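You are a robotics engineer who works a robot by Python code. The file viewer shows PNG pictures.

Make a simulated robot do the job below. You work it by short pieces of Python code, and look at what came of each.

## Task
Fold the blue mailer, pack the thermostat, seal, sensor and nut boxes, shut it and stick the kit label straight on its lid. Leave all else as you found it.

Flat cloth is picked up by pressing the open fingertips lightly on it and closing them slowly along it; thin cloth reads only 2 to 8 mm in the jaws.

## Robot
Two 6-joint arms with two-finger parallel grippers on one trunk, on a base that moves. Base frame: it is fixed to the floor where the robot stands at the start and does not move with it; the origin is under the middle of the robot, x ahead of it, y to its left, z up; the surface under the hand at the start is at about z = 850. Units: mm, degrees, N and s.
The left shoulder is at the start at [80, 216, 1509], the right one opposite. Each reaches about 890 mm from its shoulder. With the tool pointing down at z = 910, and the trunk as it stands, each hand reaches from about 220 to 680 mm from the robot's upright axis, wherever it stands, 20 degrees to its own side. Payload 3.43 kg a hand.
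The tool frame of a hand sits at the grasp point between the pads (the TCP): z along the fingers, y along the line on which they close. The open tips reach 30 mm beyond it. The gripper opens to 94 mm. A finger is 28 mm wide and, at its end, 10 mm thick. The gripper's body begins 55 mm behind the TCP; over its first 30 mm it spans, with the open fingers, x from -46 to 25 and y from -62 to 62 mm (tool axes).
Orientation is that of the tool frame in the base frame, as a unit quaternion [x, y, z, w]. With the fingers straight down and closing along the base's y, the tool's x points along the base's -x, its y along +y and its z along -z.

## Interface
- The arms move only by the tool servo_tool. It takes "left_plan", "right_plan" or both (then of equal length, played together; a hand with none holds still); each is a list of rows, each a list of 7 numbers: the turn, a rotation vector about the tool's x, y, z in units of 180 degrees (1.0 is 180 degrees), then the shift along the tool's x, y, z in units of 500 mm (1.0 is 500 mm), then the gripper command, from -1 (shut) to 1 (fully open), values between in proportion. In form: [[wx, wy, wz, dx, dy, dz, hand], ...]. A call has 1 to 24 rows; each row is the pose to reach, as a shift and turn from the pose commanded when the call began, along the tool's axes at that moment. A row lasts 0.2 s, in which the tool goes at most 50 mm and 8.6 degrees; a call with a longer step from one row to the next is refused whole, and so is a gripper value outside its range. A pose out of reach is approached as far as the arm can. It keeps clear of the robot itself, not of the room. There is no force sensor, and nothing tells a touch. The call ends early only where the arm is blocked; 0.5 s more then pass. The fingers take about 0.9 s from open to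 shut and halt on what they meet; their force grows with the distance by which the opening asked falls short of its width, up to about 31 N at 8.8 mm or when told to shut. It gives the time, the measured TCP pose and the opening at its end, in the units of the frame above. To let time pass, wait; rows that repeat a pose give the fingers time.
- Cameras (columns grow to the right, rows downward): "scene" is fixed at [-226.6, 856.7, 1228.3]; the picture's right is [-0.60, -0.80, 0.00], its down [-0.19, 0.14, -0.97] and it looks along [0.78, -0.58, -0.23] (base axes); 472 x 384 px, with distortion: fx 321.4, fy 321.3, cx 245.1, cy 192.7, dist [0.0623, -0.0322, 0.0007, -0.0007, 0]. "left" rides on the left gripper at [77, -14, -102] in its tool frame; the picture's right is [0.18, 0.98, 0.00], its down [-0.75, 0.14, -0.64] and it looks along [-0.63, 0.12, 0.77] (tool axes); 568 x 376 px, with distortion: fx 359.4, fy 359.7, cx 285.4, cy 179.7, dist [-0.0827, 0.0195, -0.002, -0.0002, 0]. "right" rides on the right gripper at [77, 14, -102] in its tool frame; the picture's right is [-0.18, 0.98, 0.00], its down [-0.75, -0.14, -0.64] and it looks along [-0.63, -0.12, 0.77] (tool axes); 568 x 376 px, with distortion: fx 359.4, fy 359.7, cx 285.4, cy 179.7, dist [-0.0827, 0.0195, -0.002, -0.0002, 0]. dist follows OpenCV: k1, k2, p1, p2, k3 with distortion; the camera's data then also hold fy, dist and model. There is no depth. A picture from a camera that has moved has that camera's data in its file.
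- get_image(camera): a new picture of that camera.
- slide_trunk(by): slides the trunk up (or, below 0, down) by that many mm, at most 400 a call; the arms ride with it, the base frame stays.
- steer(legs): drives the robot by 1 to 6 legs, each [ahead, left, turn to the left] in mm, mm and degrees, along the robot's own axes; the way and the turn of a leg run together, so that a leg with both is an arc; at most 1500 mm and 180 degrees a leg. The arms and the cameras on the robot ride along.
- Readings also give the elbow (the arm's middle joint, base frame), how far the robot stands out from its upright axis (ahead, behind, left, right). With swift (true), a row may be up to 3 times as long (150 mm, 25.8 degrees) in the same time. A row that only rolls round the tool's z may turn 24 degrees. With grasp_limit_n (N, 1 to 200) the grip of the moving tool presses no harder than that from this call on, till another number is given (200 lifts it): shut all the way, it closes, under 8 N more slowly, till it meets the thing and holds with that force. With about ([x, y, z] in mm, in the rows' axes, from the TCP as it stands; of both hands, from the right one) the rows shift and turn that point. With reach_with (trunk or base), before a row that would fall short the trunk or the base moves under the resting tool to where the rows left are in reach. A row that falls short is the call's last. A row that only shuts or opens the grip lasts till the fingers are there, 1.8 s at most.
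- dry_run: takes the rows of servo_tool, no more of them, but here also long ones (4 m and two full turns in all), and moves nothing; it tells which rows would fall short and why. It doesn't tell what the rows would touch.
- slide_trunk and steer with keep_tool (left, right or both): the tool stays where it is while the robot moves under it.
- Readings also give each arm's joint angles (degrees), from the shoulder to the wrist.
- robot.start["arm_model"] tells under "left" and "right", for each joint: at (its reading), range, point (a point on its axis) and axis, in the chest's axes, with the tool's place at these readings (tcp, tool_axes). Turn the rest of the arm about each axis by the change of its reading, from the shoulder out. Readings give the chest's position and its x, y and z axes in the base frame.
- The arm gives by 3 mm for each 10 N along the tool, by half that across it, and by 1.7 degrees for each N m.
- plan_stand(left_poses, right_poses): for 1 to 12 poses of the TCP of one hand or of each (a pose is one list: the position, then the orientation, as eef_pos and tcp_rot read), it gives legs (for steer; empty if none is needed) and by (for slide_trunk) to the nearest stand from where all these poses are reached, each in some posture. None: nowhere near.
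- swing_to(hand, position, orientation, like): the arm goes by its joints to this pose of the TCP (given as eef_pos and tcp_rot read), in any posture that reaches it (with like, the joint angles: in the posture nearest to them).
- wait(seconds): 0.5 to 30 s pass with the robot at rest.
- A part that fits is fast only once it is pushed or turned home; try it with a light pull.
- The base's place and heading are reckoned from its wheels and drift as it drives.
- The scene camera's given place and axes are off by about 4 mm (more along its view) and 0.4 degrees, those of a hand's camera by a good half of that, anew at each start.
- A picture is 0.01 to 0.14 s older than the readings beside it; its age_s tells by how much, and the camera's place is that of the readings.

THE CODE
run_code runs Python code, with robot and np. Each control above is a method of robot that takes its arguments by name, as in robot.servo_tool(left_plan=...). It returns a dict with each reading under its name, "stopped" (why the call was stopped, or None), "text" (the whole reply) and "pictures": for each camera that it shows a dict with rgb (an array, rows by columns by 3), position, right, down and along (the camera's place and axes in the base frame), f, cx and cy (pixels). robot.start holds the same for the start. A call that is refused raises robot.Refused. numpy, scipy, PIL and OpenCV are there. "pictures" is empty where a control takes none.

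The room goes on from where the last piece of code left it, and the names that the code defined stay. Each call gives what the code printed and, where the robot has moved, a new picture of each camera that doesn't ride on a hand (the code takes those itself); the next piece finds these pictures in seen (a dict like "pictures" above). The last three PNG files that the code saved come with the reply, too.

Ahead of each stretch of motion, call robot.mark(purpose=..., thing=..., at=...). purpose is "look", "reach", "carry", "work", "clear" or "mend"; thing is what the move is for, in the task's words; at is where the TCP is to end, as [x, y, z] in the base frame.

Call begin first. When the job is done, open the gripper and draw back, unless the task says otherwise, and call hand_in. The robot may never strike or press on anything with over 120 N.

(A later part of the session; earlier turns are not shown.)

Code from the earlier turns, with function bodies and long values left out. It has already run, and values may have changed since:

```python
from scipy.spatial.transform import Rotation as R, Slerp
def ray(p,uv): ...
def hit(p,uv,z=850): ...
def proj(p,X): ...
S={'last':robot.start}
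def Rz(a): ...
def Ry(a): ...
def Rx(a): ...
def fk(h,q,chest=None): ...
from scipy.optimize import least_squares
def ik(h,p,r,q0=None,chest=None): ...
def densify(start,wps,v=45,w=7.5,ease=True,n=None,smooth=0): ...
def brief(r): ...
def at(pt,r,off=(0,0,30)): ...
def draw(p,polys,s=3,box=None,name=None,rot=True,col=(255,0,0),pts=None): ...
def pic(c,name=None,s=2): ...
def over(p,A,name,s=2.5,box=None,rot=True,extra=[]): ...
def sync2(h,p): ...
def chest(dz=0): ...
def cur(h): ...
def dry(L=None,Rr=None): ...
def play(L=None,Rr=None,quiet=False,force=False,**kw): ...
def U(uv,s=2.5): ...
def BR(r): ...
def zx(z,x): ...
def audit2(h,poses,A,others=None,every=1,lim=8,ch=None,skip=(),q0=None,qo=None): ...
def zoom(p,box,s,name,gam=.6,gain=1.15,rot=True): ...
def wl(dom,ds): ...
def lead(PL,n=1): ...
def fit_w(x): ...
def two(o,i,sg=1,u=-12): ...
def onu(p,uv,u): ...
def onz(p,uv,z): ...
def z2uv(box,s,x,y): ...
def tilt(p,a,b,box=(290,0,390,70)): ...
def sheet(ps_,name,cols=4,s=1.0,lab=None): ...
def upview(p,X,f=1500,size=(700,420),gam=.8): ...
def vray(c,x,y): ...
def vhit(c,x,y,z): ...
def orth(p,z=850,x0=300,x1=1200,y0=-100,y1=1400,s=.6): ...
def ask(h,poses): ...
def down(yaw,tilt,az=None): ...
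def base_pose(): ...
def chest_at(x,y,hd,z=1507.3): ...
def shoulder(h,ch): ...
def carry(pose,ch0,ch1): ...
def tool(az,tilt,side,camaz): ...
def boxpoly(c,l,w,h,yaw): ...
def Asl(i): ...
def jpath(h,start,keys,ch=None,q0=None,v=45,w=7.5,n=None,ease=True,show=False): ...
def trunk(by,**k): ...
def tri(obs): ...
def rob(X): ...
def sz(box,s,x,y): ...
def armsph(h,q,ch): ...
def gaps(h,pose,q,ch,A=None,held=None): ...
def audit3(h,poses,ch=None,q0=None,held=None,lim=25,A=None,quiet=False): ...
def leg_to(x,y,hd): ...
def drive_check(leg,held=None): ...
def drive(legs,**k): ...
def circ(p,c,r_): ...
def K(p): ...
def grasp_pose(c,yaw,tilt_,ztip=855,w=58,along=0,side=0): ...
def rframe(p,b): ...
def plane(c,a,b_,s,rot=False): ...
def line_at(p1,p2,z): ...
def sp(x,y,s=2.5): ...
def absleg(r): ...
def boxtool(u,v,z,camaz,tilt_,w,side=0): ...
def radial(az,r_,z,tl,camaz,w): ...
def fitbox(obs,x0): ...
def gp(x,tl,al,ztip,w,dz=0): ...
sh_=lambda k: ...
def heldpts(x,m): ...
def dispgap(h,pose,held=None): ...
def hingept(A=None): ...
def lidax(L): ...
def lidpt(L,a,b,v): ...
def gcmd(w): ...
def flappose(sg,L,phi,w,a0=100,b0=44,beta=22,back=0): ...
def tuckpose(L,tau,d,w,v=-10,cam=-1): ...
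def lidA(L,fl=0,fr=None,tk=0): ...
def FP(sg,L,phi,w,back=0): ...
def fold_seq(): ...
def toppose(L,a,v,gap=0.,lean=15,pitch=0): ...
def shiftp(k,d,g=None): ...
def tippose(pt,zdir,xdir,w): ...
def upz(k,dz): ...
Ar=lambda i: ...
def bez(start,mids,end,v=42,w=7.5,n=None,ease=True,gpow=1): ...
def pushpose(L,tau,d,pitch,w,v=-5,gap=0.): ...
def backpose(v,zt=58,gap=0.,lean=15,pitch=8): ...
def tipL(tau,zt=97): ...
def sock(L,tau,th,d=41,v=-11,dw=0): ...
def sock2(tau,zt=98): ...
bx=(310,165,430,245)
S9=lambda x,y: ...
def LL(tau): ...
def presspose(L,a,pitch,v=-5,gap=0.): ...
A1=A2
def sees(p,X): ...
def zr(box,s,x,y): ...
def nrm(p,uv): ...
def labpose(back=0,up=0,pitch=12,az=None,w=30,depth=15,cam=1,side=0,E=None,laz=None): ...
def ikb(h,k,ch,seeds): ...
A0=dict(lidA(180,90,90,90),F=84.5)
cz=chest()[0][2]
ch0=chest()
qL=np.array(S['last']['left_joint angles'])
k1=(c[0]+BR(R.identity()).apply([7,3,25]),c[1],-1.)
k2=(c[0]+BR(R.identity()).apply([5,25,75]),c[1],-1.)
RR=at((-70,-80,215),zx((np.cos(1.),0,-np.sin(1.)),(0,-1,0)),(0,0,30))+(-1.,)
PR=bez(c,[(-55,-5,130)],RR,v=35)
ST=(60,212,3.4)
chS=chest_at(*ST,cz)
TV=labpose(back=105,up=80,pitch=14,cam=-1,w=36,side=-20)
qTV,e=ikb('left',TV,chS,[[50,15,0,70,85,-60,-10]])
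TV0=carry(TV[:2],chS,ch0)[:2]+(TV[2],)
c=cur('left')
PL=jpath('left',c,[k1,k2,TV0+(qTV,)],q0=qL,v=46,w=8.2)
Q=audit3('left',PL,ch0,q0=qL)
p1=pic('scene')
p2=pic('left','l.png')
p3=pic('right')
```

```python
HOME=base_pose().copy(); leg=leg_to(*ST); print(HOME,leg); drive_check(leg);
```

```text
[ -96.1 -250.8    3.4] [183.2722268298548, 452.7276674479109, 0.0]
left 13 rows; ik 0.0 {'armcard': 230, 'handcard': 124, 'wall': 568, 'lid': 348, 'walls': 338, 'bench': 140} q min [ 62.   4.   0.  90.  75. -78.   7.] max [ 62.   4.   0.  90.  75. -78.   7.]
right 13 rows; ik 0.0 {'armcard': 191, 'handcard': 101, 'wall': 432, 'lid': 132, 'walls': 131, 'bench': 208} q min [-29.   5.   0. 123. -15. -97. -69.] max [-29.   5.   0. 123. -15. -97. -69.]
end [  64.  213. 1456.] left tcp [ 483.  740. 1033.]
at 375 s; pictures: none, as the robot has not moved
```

```python
robot.mark(purpose='reach',thing='kit label',at=[483.,740.,1033.])
r=drive([leg]); brief(r)
p1=pic('scene','s.png',2); p2=pic('left','l.png',2.5); sync2('left',p2)
```

```text
base [ 60.1 205.    4. ] t 378.3 stopped None
t=378.3 stop=None
 l [ 476.6  736.1 1032.7] w=36.0 err=[ 0.5 -0.9 -1.3] 0.3deg q=[ 62.   4.   0.  90.  75. -78.   7.]
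 r [ 553.4  191.4 1089.8] w=0.0 err=[ 0.2 -1.4 -0.3] 0.2deg q=[-29.   4.   0. 123. -15. -97. -69.]
reading vs picture [-1.5 -0.9 -0.2] [-0.   0.1  0.1]
at 378 s; pictures: scene, s.png, l.png
```

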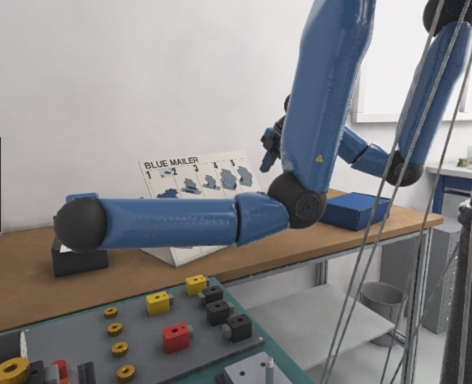

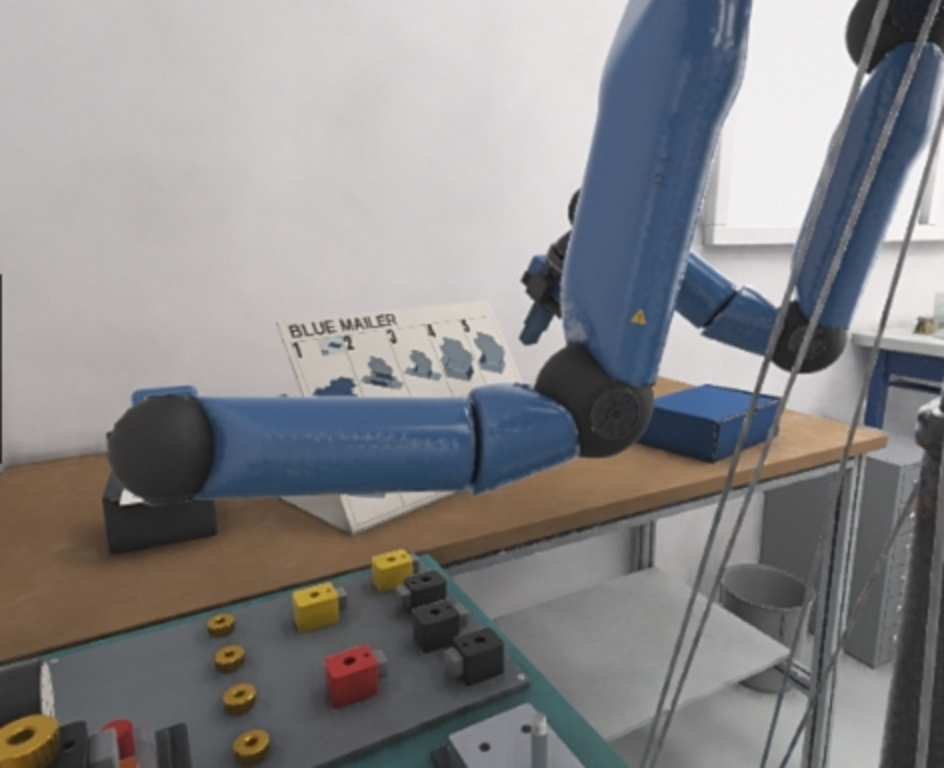

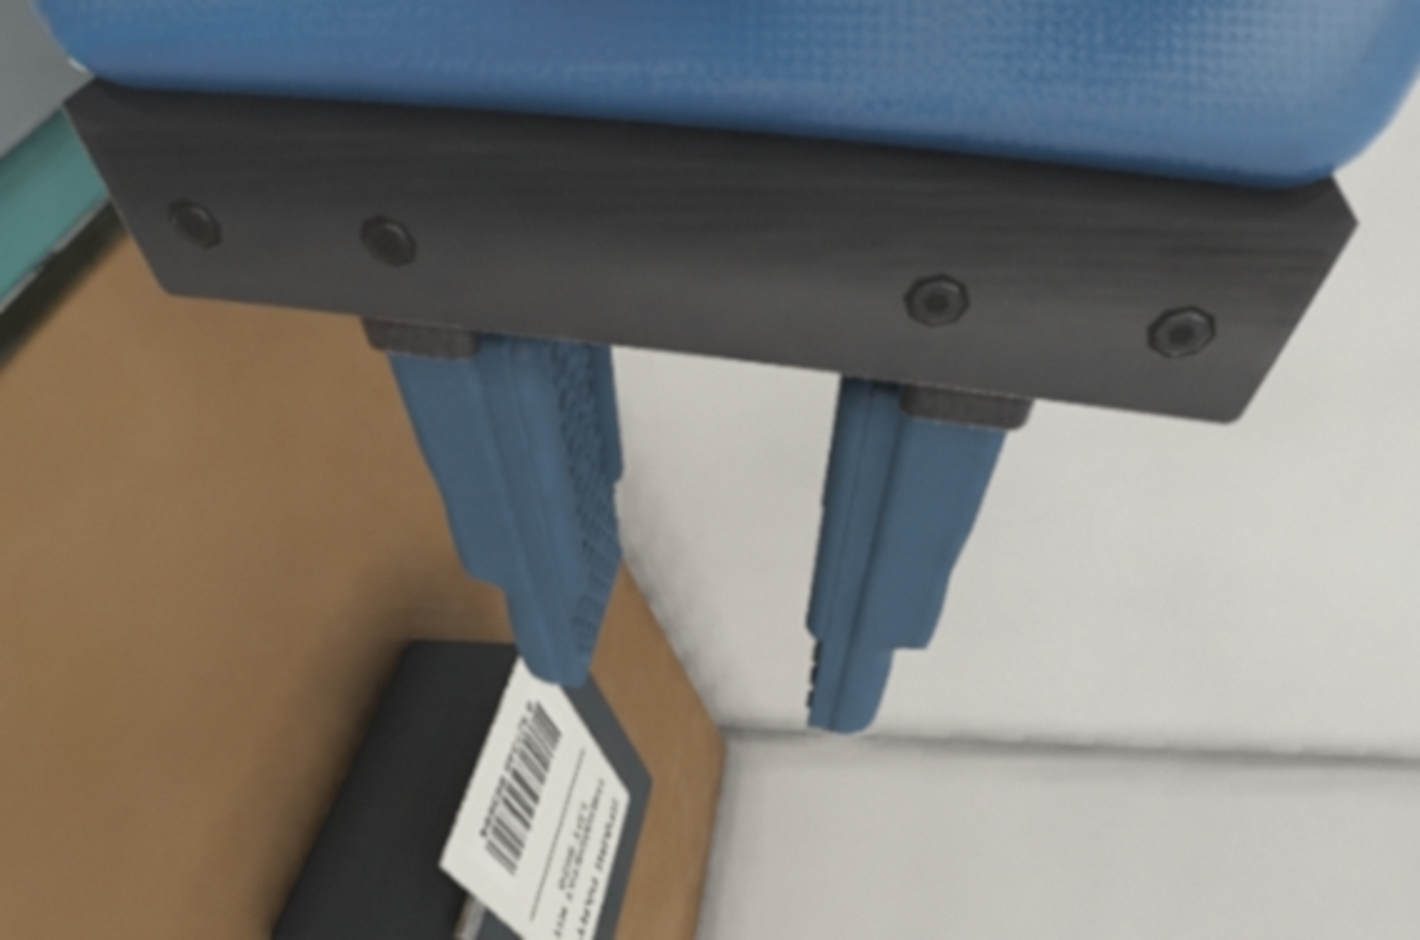

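```python
def labrect(E,yaw,pit=0,rol=0,Ln=120.,Wd=77.):
    r_=Rz(yaw)*Ry(pit)*Rx(rol); return np.array(E)+r_.apply([[0,-Wd/2,0],[0,Wd/2,0],[Ln,Wd/2,0],[Ln,-Wd/2,0]])   # near right, near left, far left, far right
def fitlab(obs,lines,x0,free,sig={}):
    keys=['x','y','z','yaw','pit','rol','Ln','Wd']; x0=dict(zip(keys,x0))
    def mk(x): d=dict(x0); d.update(zip(free,x)); return d
    def rect(d): return labrect([d['x'],d['y'],d['z']],d['yaw'],d['pit'],d['rol'],d['Ln'],d['Wd'])
    def f(x):
        d=mk(x); X=rect(d); o=[]
        for p,uv,i in obs: o+=list(proj(p,X[i])[0]-np.ravel(uv))
        for p,uv,i,j in lines:
            dd=ray(p,uv)[0]; n=np.cross(X[i]-p['position'],X[j]-p['position']); o.append(360*dd@n/np.linalg.norm(n))
        return np.r_[o,[(d[k]-x0[k])/sig.get(k,100) for k in free]]
    s=least_squares(f,[x0[k] for k in free]); d=mk(s.x); print({k:round(float(v),1) for k,v in d.items()},np.round(s.fun[:-len(free)],1)); return d,rect(d)
ob=[(p2,U((440,863)),0),(p2,U((630,795)),2)]; ln=[(p2,U((522,657)),0,1),(p2,U((560,687)),1,2),(p2,U((523,938)),0,3),(p2,U((590,938)),2,3)]
x0=[599,739,920.5,-11.4,0,0,120,77]
d,X=fitlab(ob,ln,x0,['x','y','yaw']); d,X=fitlab(ob,ln,x0,['x','y','z','yaw']); d,X=fitlab(ob,ln,x0,['x','y','yaw','Ln','Wd'])
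print(np.round(hit(p2,U((272,930)),850)),np.round(hit(p2,U((408,643)),850)),np.round(hit(p2,U((457,935)),918)),np.round(hit(p2,U((652,778)),920)))
draw(p2,[X],2.5,None,'l.png'); zoom(p2,(290,0,470,140),6,'l2.png',gam=.7,gain=1.1)
```

```text
{'x': 620.7, 'y': 737.6, 'z': 920.5, 'yaw': -12.6, 'pit': 0.0, 'rol': 0.0, 'Ln': 120.0, 'Wd': 77.0} [-0.9  0.2  0.8 -0.5  1.  -1.4  1.   0.5]
{'x': 615.8, 'y': 737.0, 'z': 923.3, 'yaw': -12.7, 'pit': 0.0, 'rol': 0.0, 'Ln': 120.0, 'Wd': 77.0} [-0.4  0.1  0.1 -0.5  1.3 -0.6  0.6  1.1]
{'x': 621.2, 'y': 738.7, 'z': 920.5, 'yaw': -13.5, 'pit': 0.0, 'rol': 0.0, 'Ln': 119.6, 'Wd': 80.0} [-0.5 -0.   0.5 -0.1  0.5  0.2 -0.3  0.3]
[[635. 674. 850.]] [[660. 784. 850.]] [[634. 682. 918.]] [[774. 764. 920.]]
at 378 s; pictures: l.png, l2.png
```

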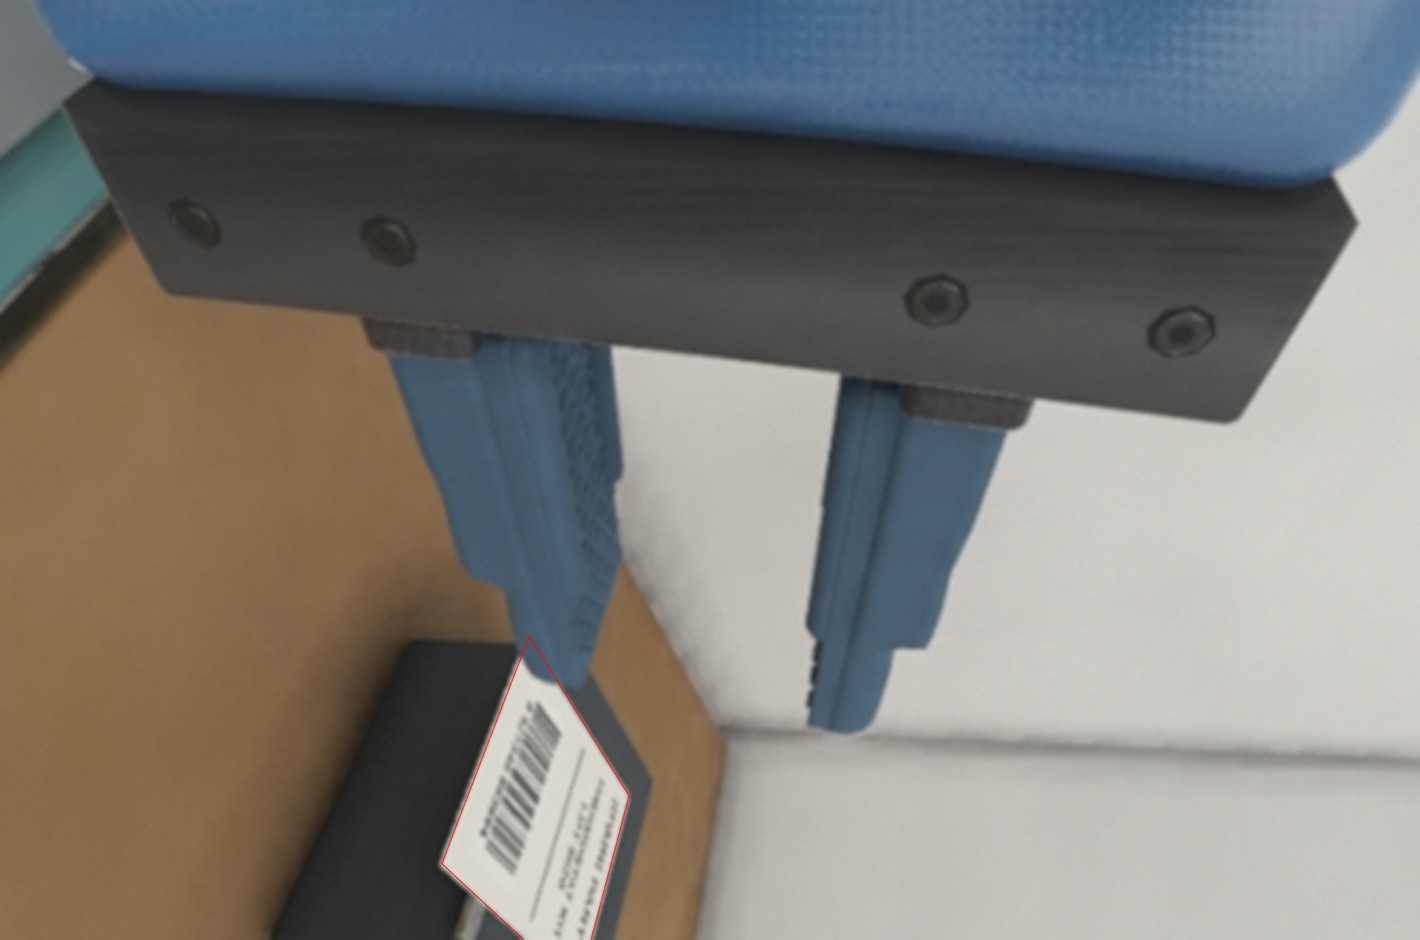

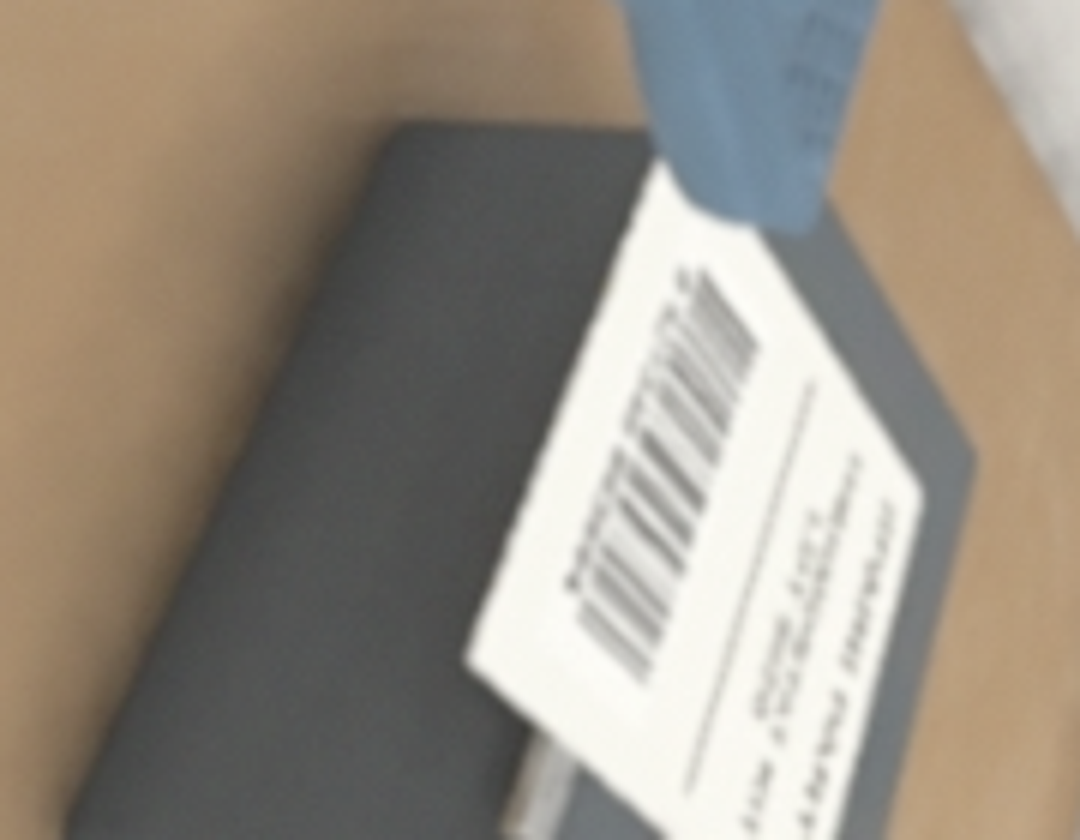

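```python
pL1=p2; LABE=np.array([617.,737.5,922.]); LABAZ=-12.8; DISP=np.array([702.,716.,115,118,71,-12.5])
c=cur('left'); qL=np.array(S['last']['left_joint angles'])
PG=labpose(back=40,up=-3,pitch=10,cam=-1,w=30); G=labpose(pitch=10,cam=-1,w=30,depth=17)
PL=densify(c,[PG],v=38)
Q=audit3('left',PL+[G],chest(),q0=qL); print(np.round(Q[-2:]),[round(dispgap('left',k)) for k in PL+[G]])
wr=fk('left',Q[-1])[2]; print('wrist',np.round(wr[5]),'elbow',np.round(wr[3]))
assert dry(PL+[G])
robot.mark(purpose='reach',thing='kit label',at=[float(x) for x in G[0]])
r=play(PL)
p1=pic('scene','s.png',2); p2=pic('left','l.png',2.5); sync2('left',p2)
```

```text
left 6 rows; ik 0.0 {'armcard': 187, 'handcard': 130, 'wall': 449, 'lid': 589, 'walls': 579, 'bench': 25} q min [ 48.   5.   0.  33.  76. -76. -28.] max [ 61.  27.   0.  86.  93. -63.   4.]
[[ 53.  22.   0.  44.  89. -68. -23.]
 [ 48.  27.   0.  33.  93. -63. -28.]] [148, 119, 92, 68, 55, 16]
wrist [408. 785. 963.] elbow [ 249.  581. 1151.]
dry: every row is in reach 
dry: every row is in reach 
t=380.3 stop=None
 l [566.5 746.6 931.5] w=29.8 err=[ 2.1 -2.8  0.3] 0.3deg q=[ 52.  22.   0.  43.  89. -67. -23.]
 r [ 553.7  191.3 1091. ] w=0.0 err=[ 0.5 -1.5  0.9] 0.2deg q=[-29.   4.   0. 123. -15. -97. -69.]
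reading vs picture [-2.3 -0.6 -0.8] [ 0.  -0.1 -0. ]
at 380 s; pictures: scene, s.png, l.png
```

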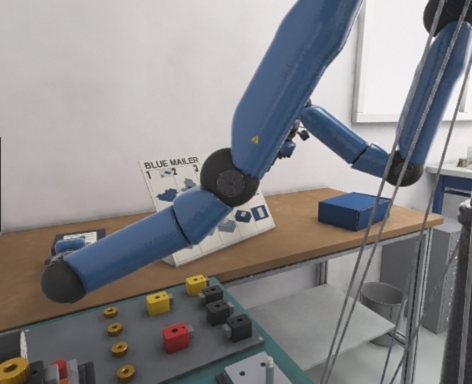

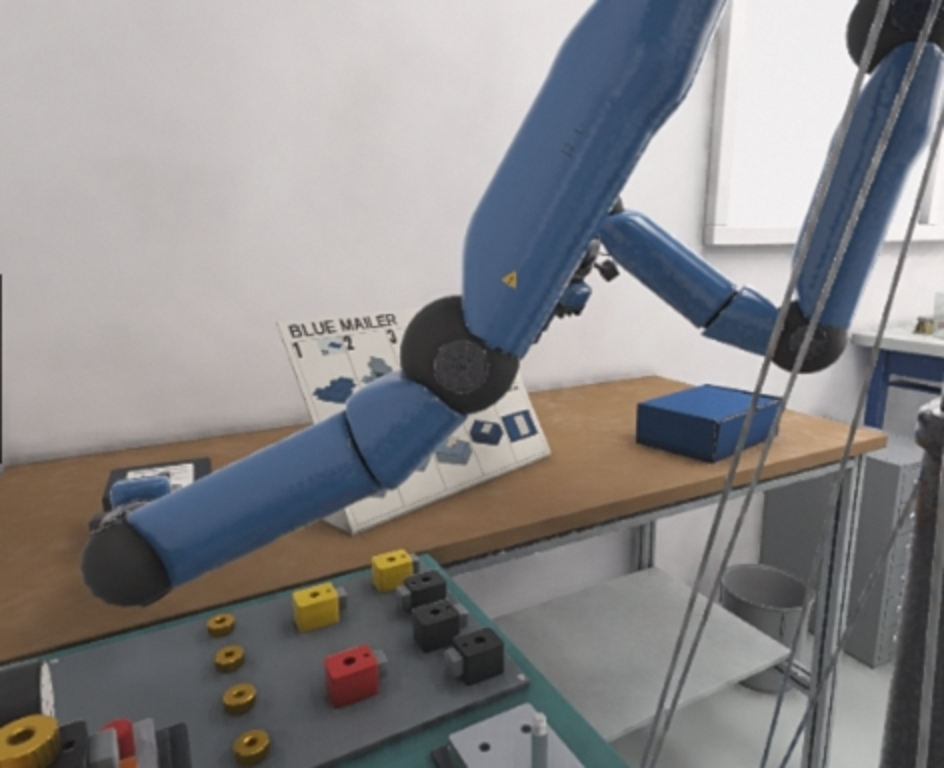

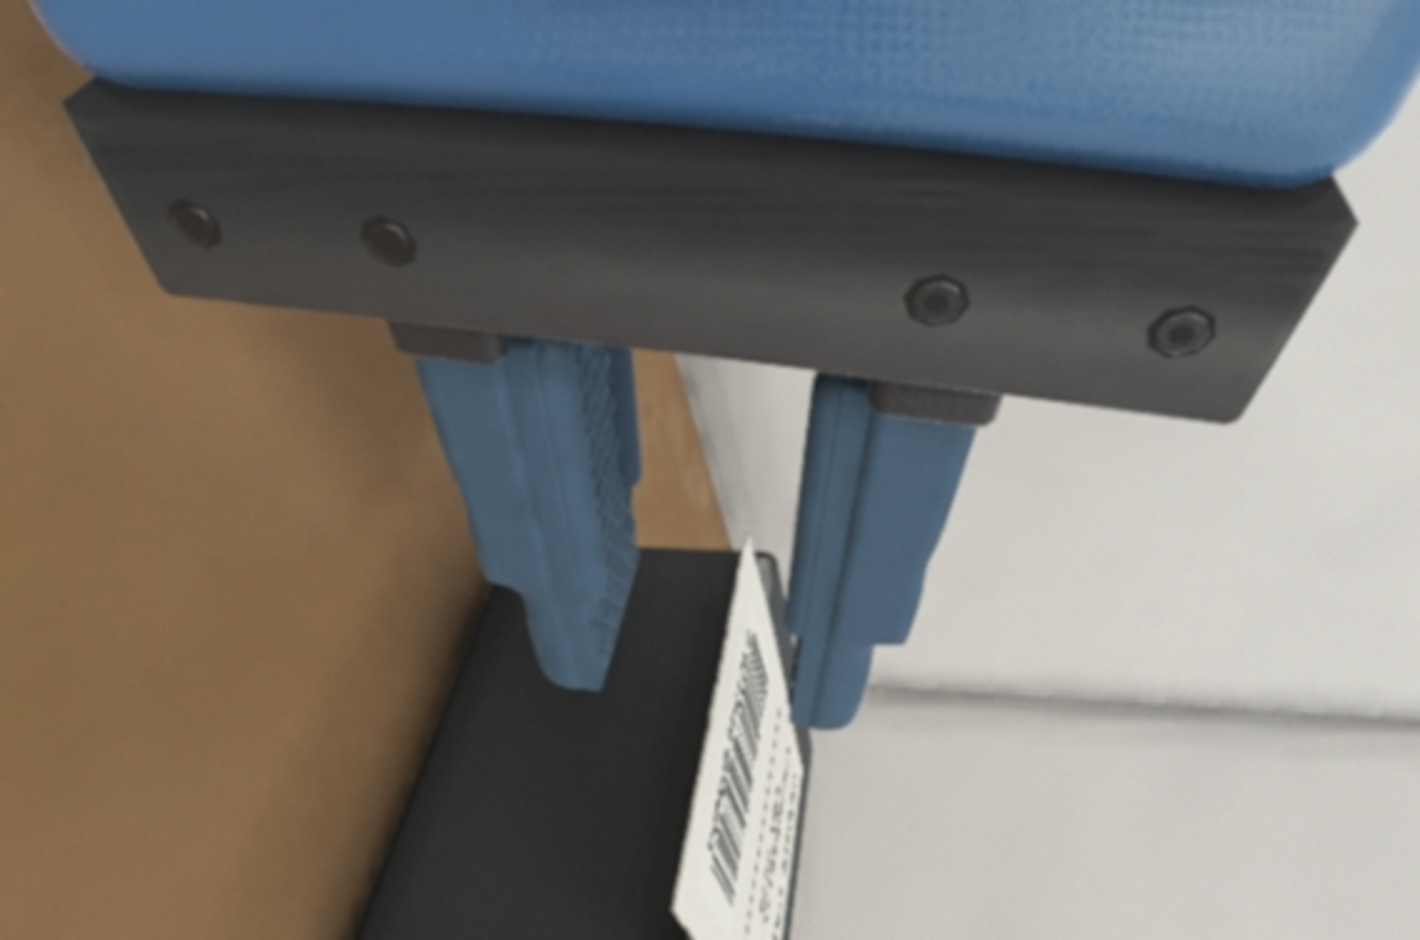

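```python
pL2=p2
ob2=[(p2,U((672,911)),0),(p2,U((749,538)),1),(p2,U((803,768)),2)]; ln2=[(p2,U((692,938)),0,3),(p2,U((789,938)),2,3)]
x0=[617,737.5,922,-12.8,0,0,120,78]
d,X=fitlab(ob+ob2,ln+ln2,x0,['x','y','z','yaw','Ln','Wd']); d,X=fitlab(ob+ob2,ln+ln2,x0,['x','y','z','yaw','Ln','Wd','pit','rol'],{'pit':3,'rol':3})
d2,X2=fitlab(ob2,ln2,[d[k] for k in ['x','y','z','yaw','pit','rol','Ln','Wd']],['x','y','z','yaw'])
print('tri near right',tri([(pL1,U((440,863))),(p2,U((672,911)))]))
c=cur('left'); print('in tool',np.round(c[1].inv().apply(X2-c[0]),1))
print('disp bottom',np.round(hit(p2,U((492,585)),850)),np.round(hit(p2,U((360,935)),850)))
draw(p2,[X2],2.5,None,'l.png'); zoom(p2,(220,0,340,180),6,'l2.png',gam=.7,gain=1.1)
```

```text
{'x': 610.4, 'y': 733.7, 'z': 927.1, 'yaw': -12.3, 'pit': 0.0, 'rol': 0.0, 'Ln': 114.7, 'Wd': 74.2} [-1.  -2.5  0.6 -1.  -1.9  0.2  0.3  2.   0.9 -0.2  0.5 -1.9 -0.1  0.9  1.  -3.3]
{'x': 611.9, 'y': 734.0, 'z': 926.5, 'yaw': -13.6, 'pit': -1.6, 'rol': 0.3, 'Ln': 107.2, 'Wd': 74.7} [-0.4 -2.2  0.3 -0.5 -0.2  1.1  0.3  0.7 -1.6  0.4 -0.4 -1.5 -0.7  0.4  0.3 -1.4]
{'x': 612.0, 'y': 733.6, 'z': 926.5, 'yaw': -13.6, 'pit': -1.6, 'rol': 0.3, 'Ln': 107.2, 'Wd': 74.7} [-0.2  0.1  0.3 -0.  -1.6 -0.1 -0.2 -1.4]
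tri near right (array([600.4, 698. , 927.1]), [1.3, 2.3])
in tool [[ 40.7  -2.6  45.8]
 [-34.   -3.   47. ]
 [-32.2 -24.6 152. ]
 [ 42.5 -24.2 150.8]]
disp bottom [[660. 772. 850.]] [[642. 684. 850.]]
at 380 s; pictures: l.png, l2.png
```

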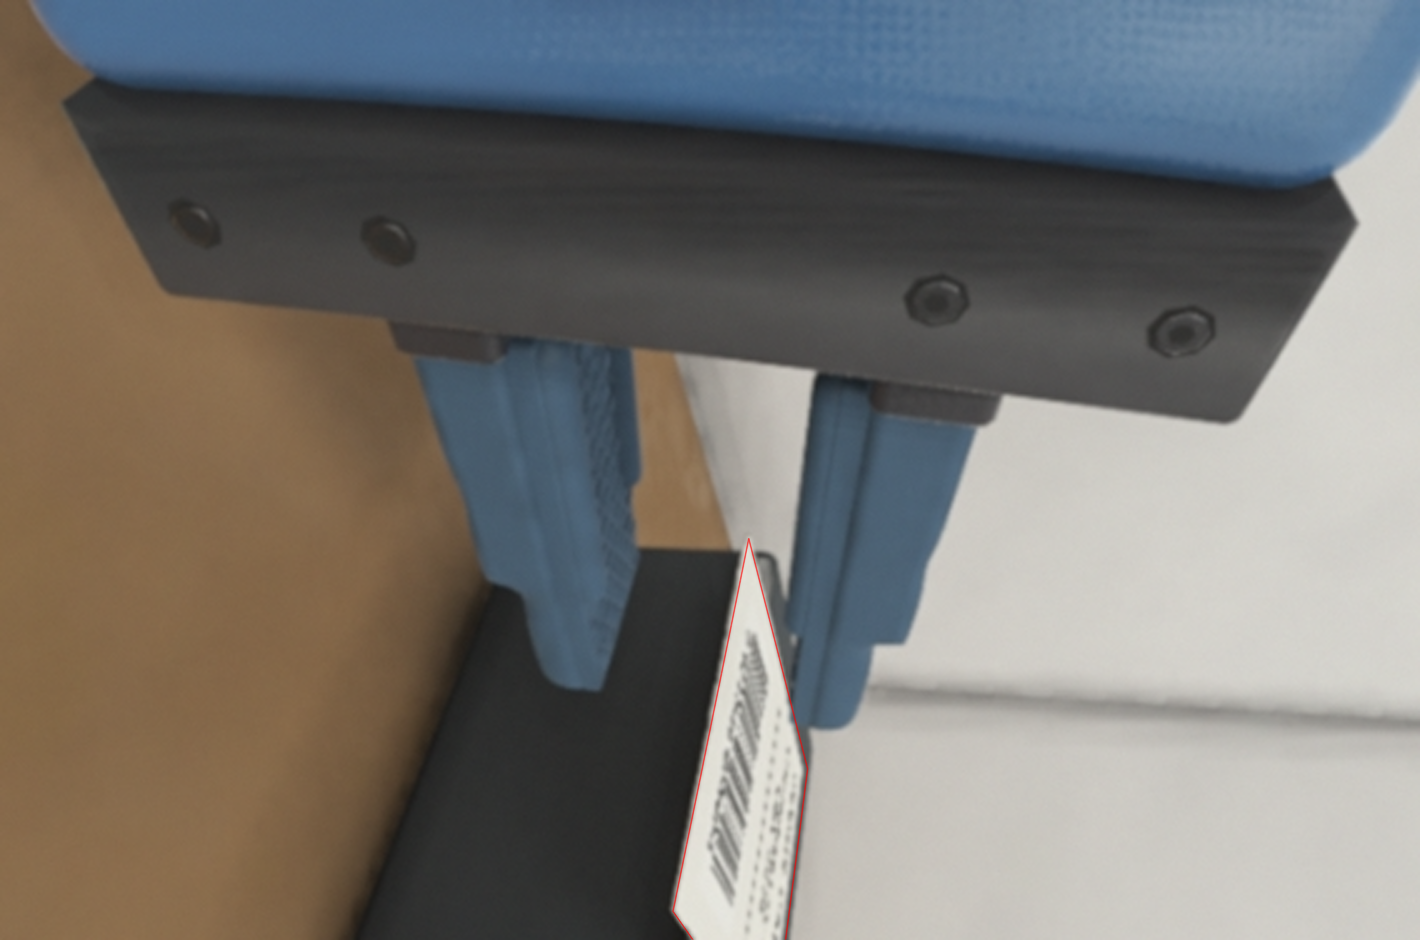

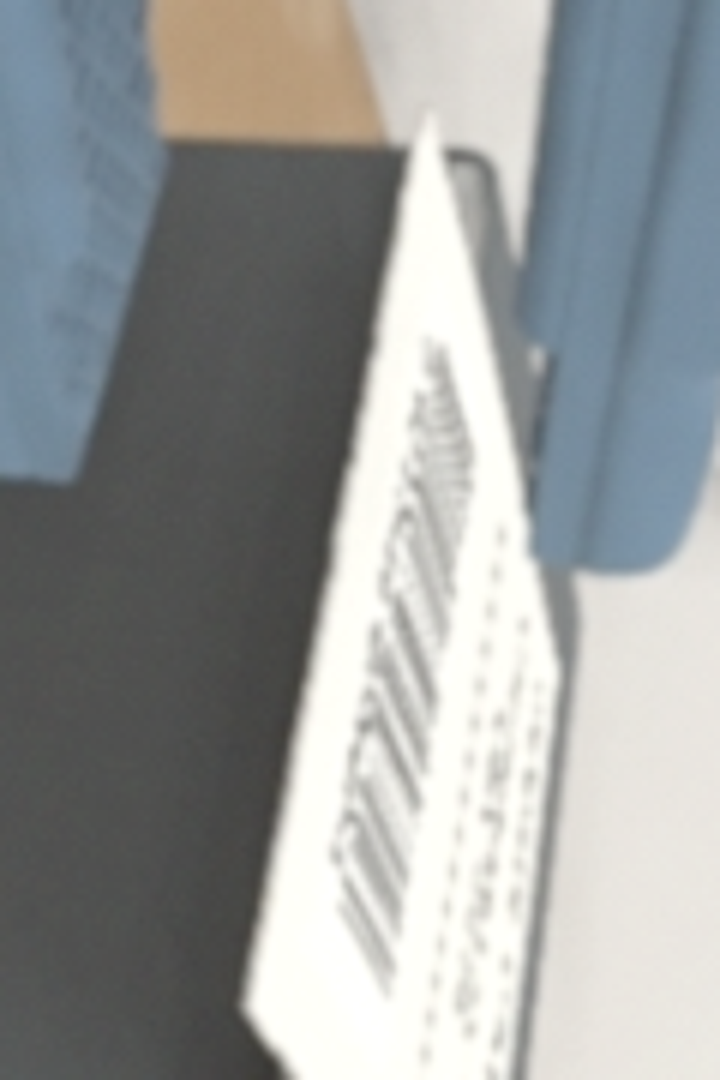

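```python
LABE=np.array([613.,733.6,926.4]); LABAZ=-12.8
c=cur('left'); G=labpose(up=1,pitch=9,cam=-1,w=14,depth=16); Gm=labpose(back=14,up=-1,pitch=9.5,cam=-1,w=20,depth=16)
PL=lead([Gm,labpose(back=3,up=.7,pitch=9,cam=-1,w=14,depth=16),G])+[(G[0],G[1],-1.)]
audit3('left',PL,chest(),q0=np.array(S['last']['left_joint angles']),lim=15)
robot.mark(purpose='reach',thing='kit label',at=[float(x) for x in G[0]])
r=play(PL,grasp_limit_n=200)
p1=pic('scene'); p2=pic('left','l.png',2.5); sync2('left',p2)
zoom(p2,(220,0,340,180),6,'l2.png',gam=.7,gain=1.1); zoom(p1,(30,215,130,290),10,'s.png',gam=.8,gain=1.05,rot=False)
```

```text
left 4 rows; ik 0.0 {'armcard': 186, 'handcard': 130, 'wall': 455, 'lid': 649, 'walls': 640, 'bench': 29} q min [ 49.  23.   0.  37.  91. -65. -27.] max [ 50.  25.   0.  41.  93. -64. -24.]
dry: every row is in reach 
t=382.0 stop=None
 l [598.1 736.2 932.8] w=0.1 err=[-1.6 -0.4  0.7] 0.5deg q=[ 49.  25.   0.  38.  93. -65. -26.]
 r [ 553.4  190.9 1091.2] w=0.0 err=[ 0.2 -1.9  1.1] 0.2deg q=[-29.   4.   0. 123. -15. -97. -69.]
reading vs picture [ 0.6 -1.7 -3.5] [0.1 0.2 0. ]
at 382 s; pictures: scene, l.png, l2.png, s.png
```

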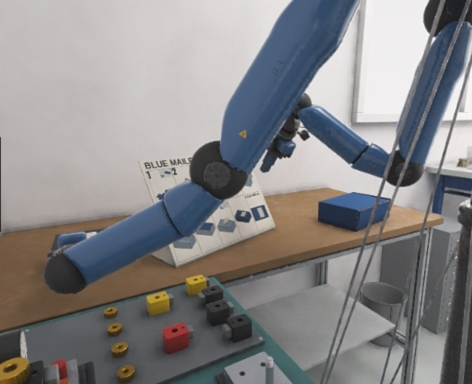

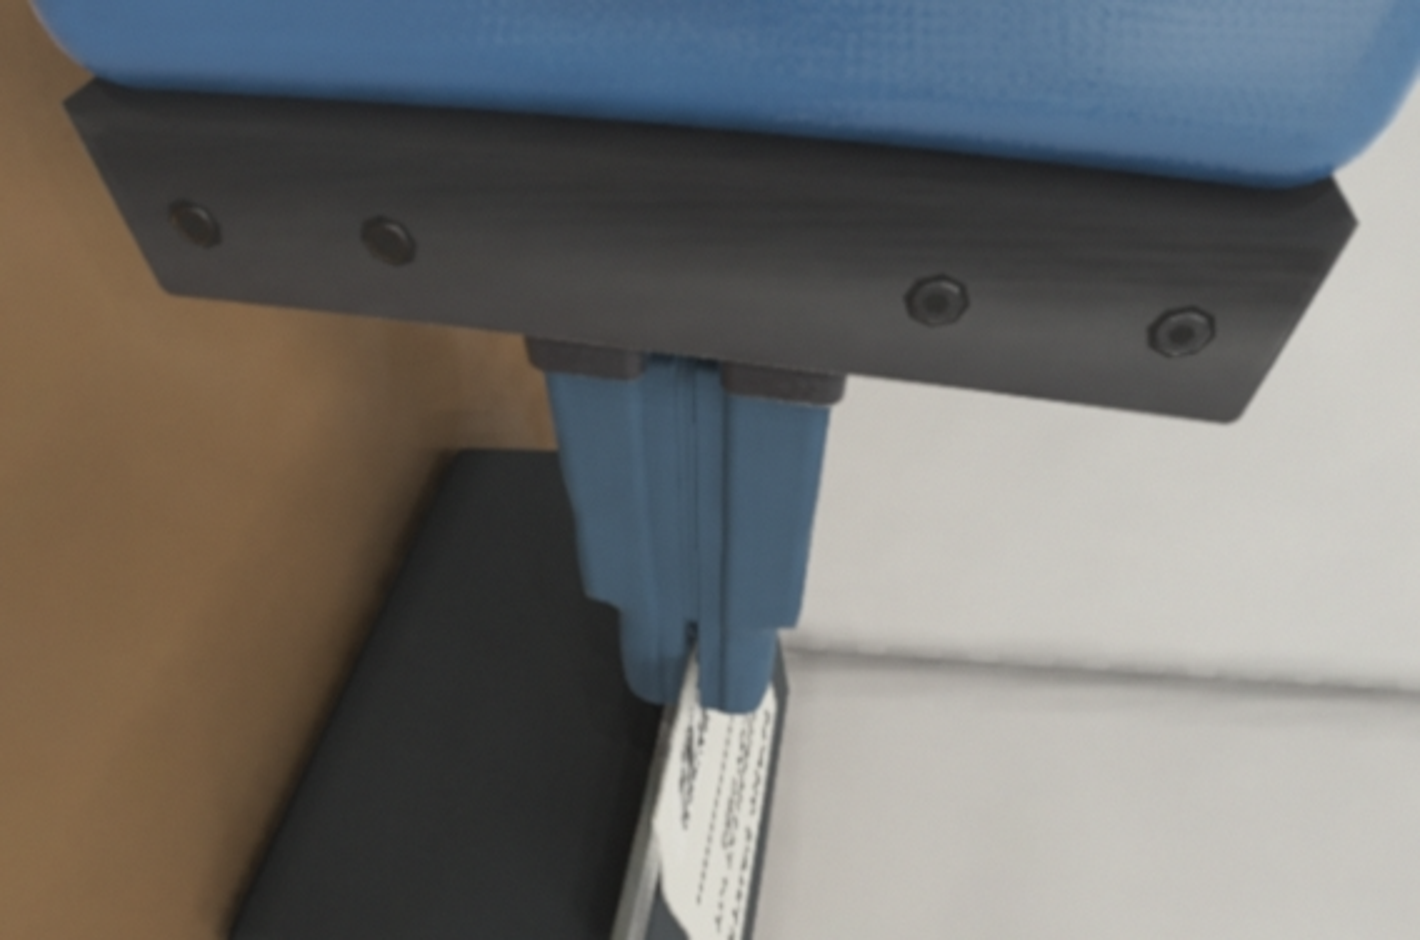

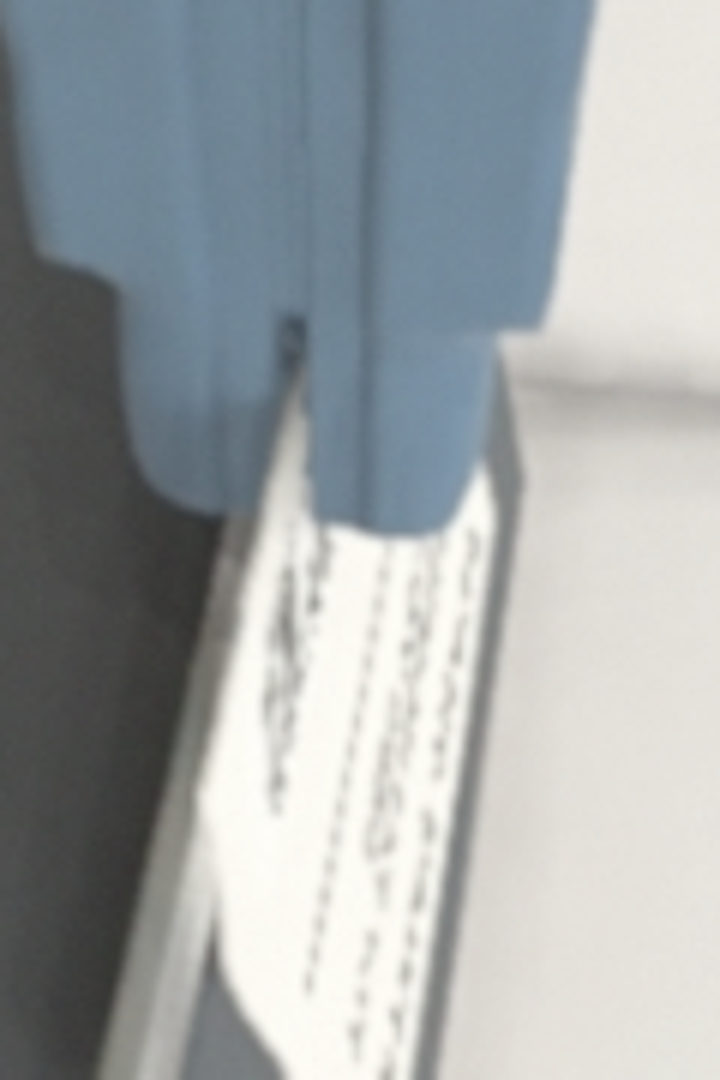

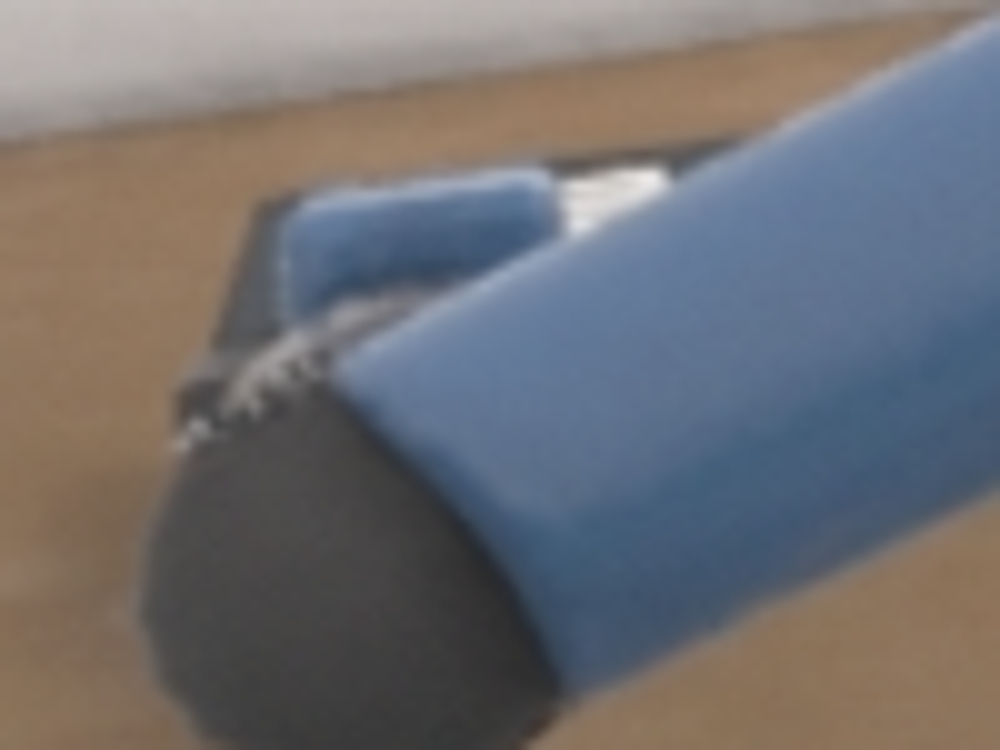

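```python
c=cur('left'); T0=c[0]+c[1].apply([0,0,30]); fw=Rz(LABAZ).apply([1,0,0]); lf=Rz(LABAZ).apply([0,1,0]); r0=c[1]
def peel(f,u,dp):
    r_=R.from_rotvec(lf*np.radians(dp))*r0; return (T0+fw*f+np.array([0,0,u])-r_.apply([0,0,30]),r_,-1.)
PL=[peel(.5,4,3),peel(2.5,12,7),peel(5,22,11),peel(8,32,14)]
audit3('left',PL,chest(),q0=np.array(S['last']['left_joint angles']),lim=15); print(np.round(PL[-1][1].apply([0,0,1]),2))
robot.mark(purpose='work',thing='peel the kit label off its dispenser',at=[float(x) for x in PL[-1][0]])
r=play(PL)
p1=pic('scene'); p2=pic('left','l.png',2.5)
zoom(p1,(30,205,150,290),8,'s.png',gam=.8,gain=1.05,rot=False)
```

```text
left 4 rows; ik 0.0 {'armcard': 182, 'handcard': 130, 'wall': 448, 'lid': 623, 'walls': 613, 'bench': 40} q min [ 46.  19.   0.  45.  67. -63. -19.] max [ 48.  23.   0.  65.  87. -62.   5.]
[ 0.9 -0.2 -0.4]
dry: every row is in reach 
t=383.3 stop=None
 l [605.  736.5 972. ] w=0.3 err=[-2.6  1.7 -1.6] 0.3deg q=[ 47.  18.   0.  65.  67. -63.   5.]
 r [ 553.7  191.1 1091. ] w=0.0 err=[ 0.5 -1.7  0.9] 0.2deg q=[-29.   4.   0. 123. -15. -97. -69.]
at 383 s; pictures: scene, l.png, s.png
```

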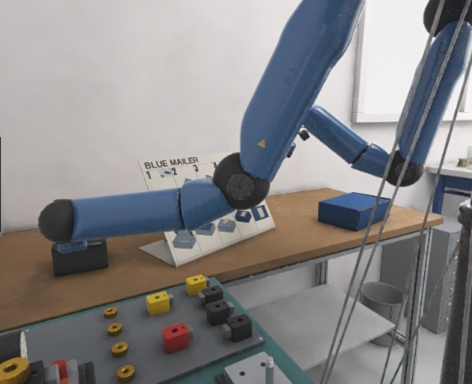

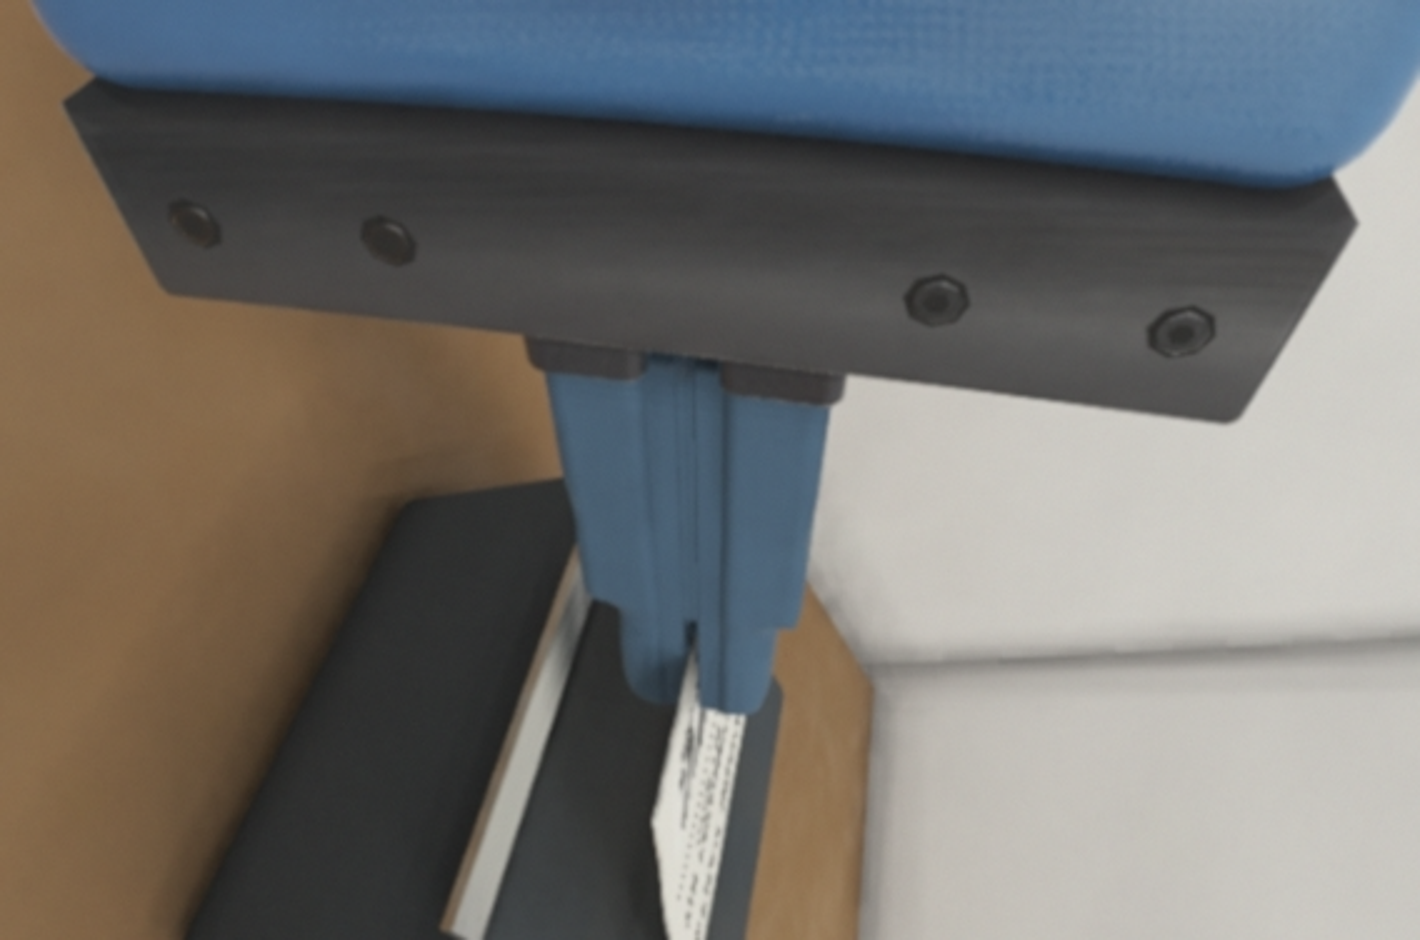

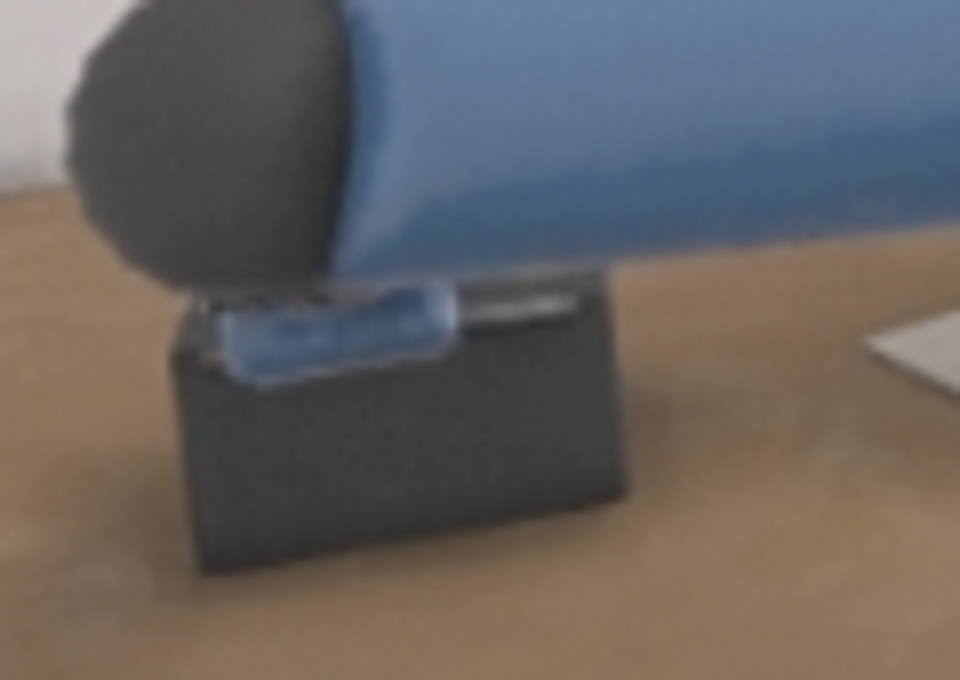

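```python
PL=[peel(11,42,15),peel(15,56,15),peel(17,74,13),peel(10,96,9),peel(-8,110,6)]
audit3('left',PL,chest(),q0=np.array(S['last']['left_joint angles']),lim=15)
robot.mark(purpose='work',thing='peel the kit label off its dispenser',at=[float(x) for x in PL[-1][0]])
r=play(PL)
p1=pic('scene','s.png',2); p2=pic('left','l.png',2.5); sync2('left',p2); p3=pic('right','r.png',2)
```

```text
left 5 rows; ik 0.0 {'armcard': 180, 'handcard': 130, 'wall': 439, 'lid': 615, 'walls': 606, 'bench': 99} q min [ 45.  15.   0.  68.  64. -68.   8.] max [ 49.  19.   0.  78.  72. -64.  12.]
dry: every row is in reach 
t=384.8 stop=None
 l [ 586.7  737.5 1044. ] w=0.3 err=[-3.9 -1.2 -3.6] 0.4deg q=[ 50.  15.   0.  79.  72. -68.  10.]
 r [ 553.7  191.1 1091. ] w=0.0 err=[ 0.5 -1.7  0.9] 0.2deg q=[-29.   4.   0. 123. -15. -97. -69.]
reading vs picture [-0.7 -0.2 -1.4] [ 0.1  0.1 -0. ]
at 385 s; pictures: scene, s.png, l.png, r.png
```

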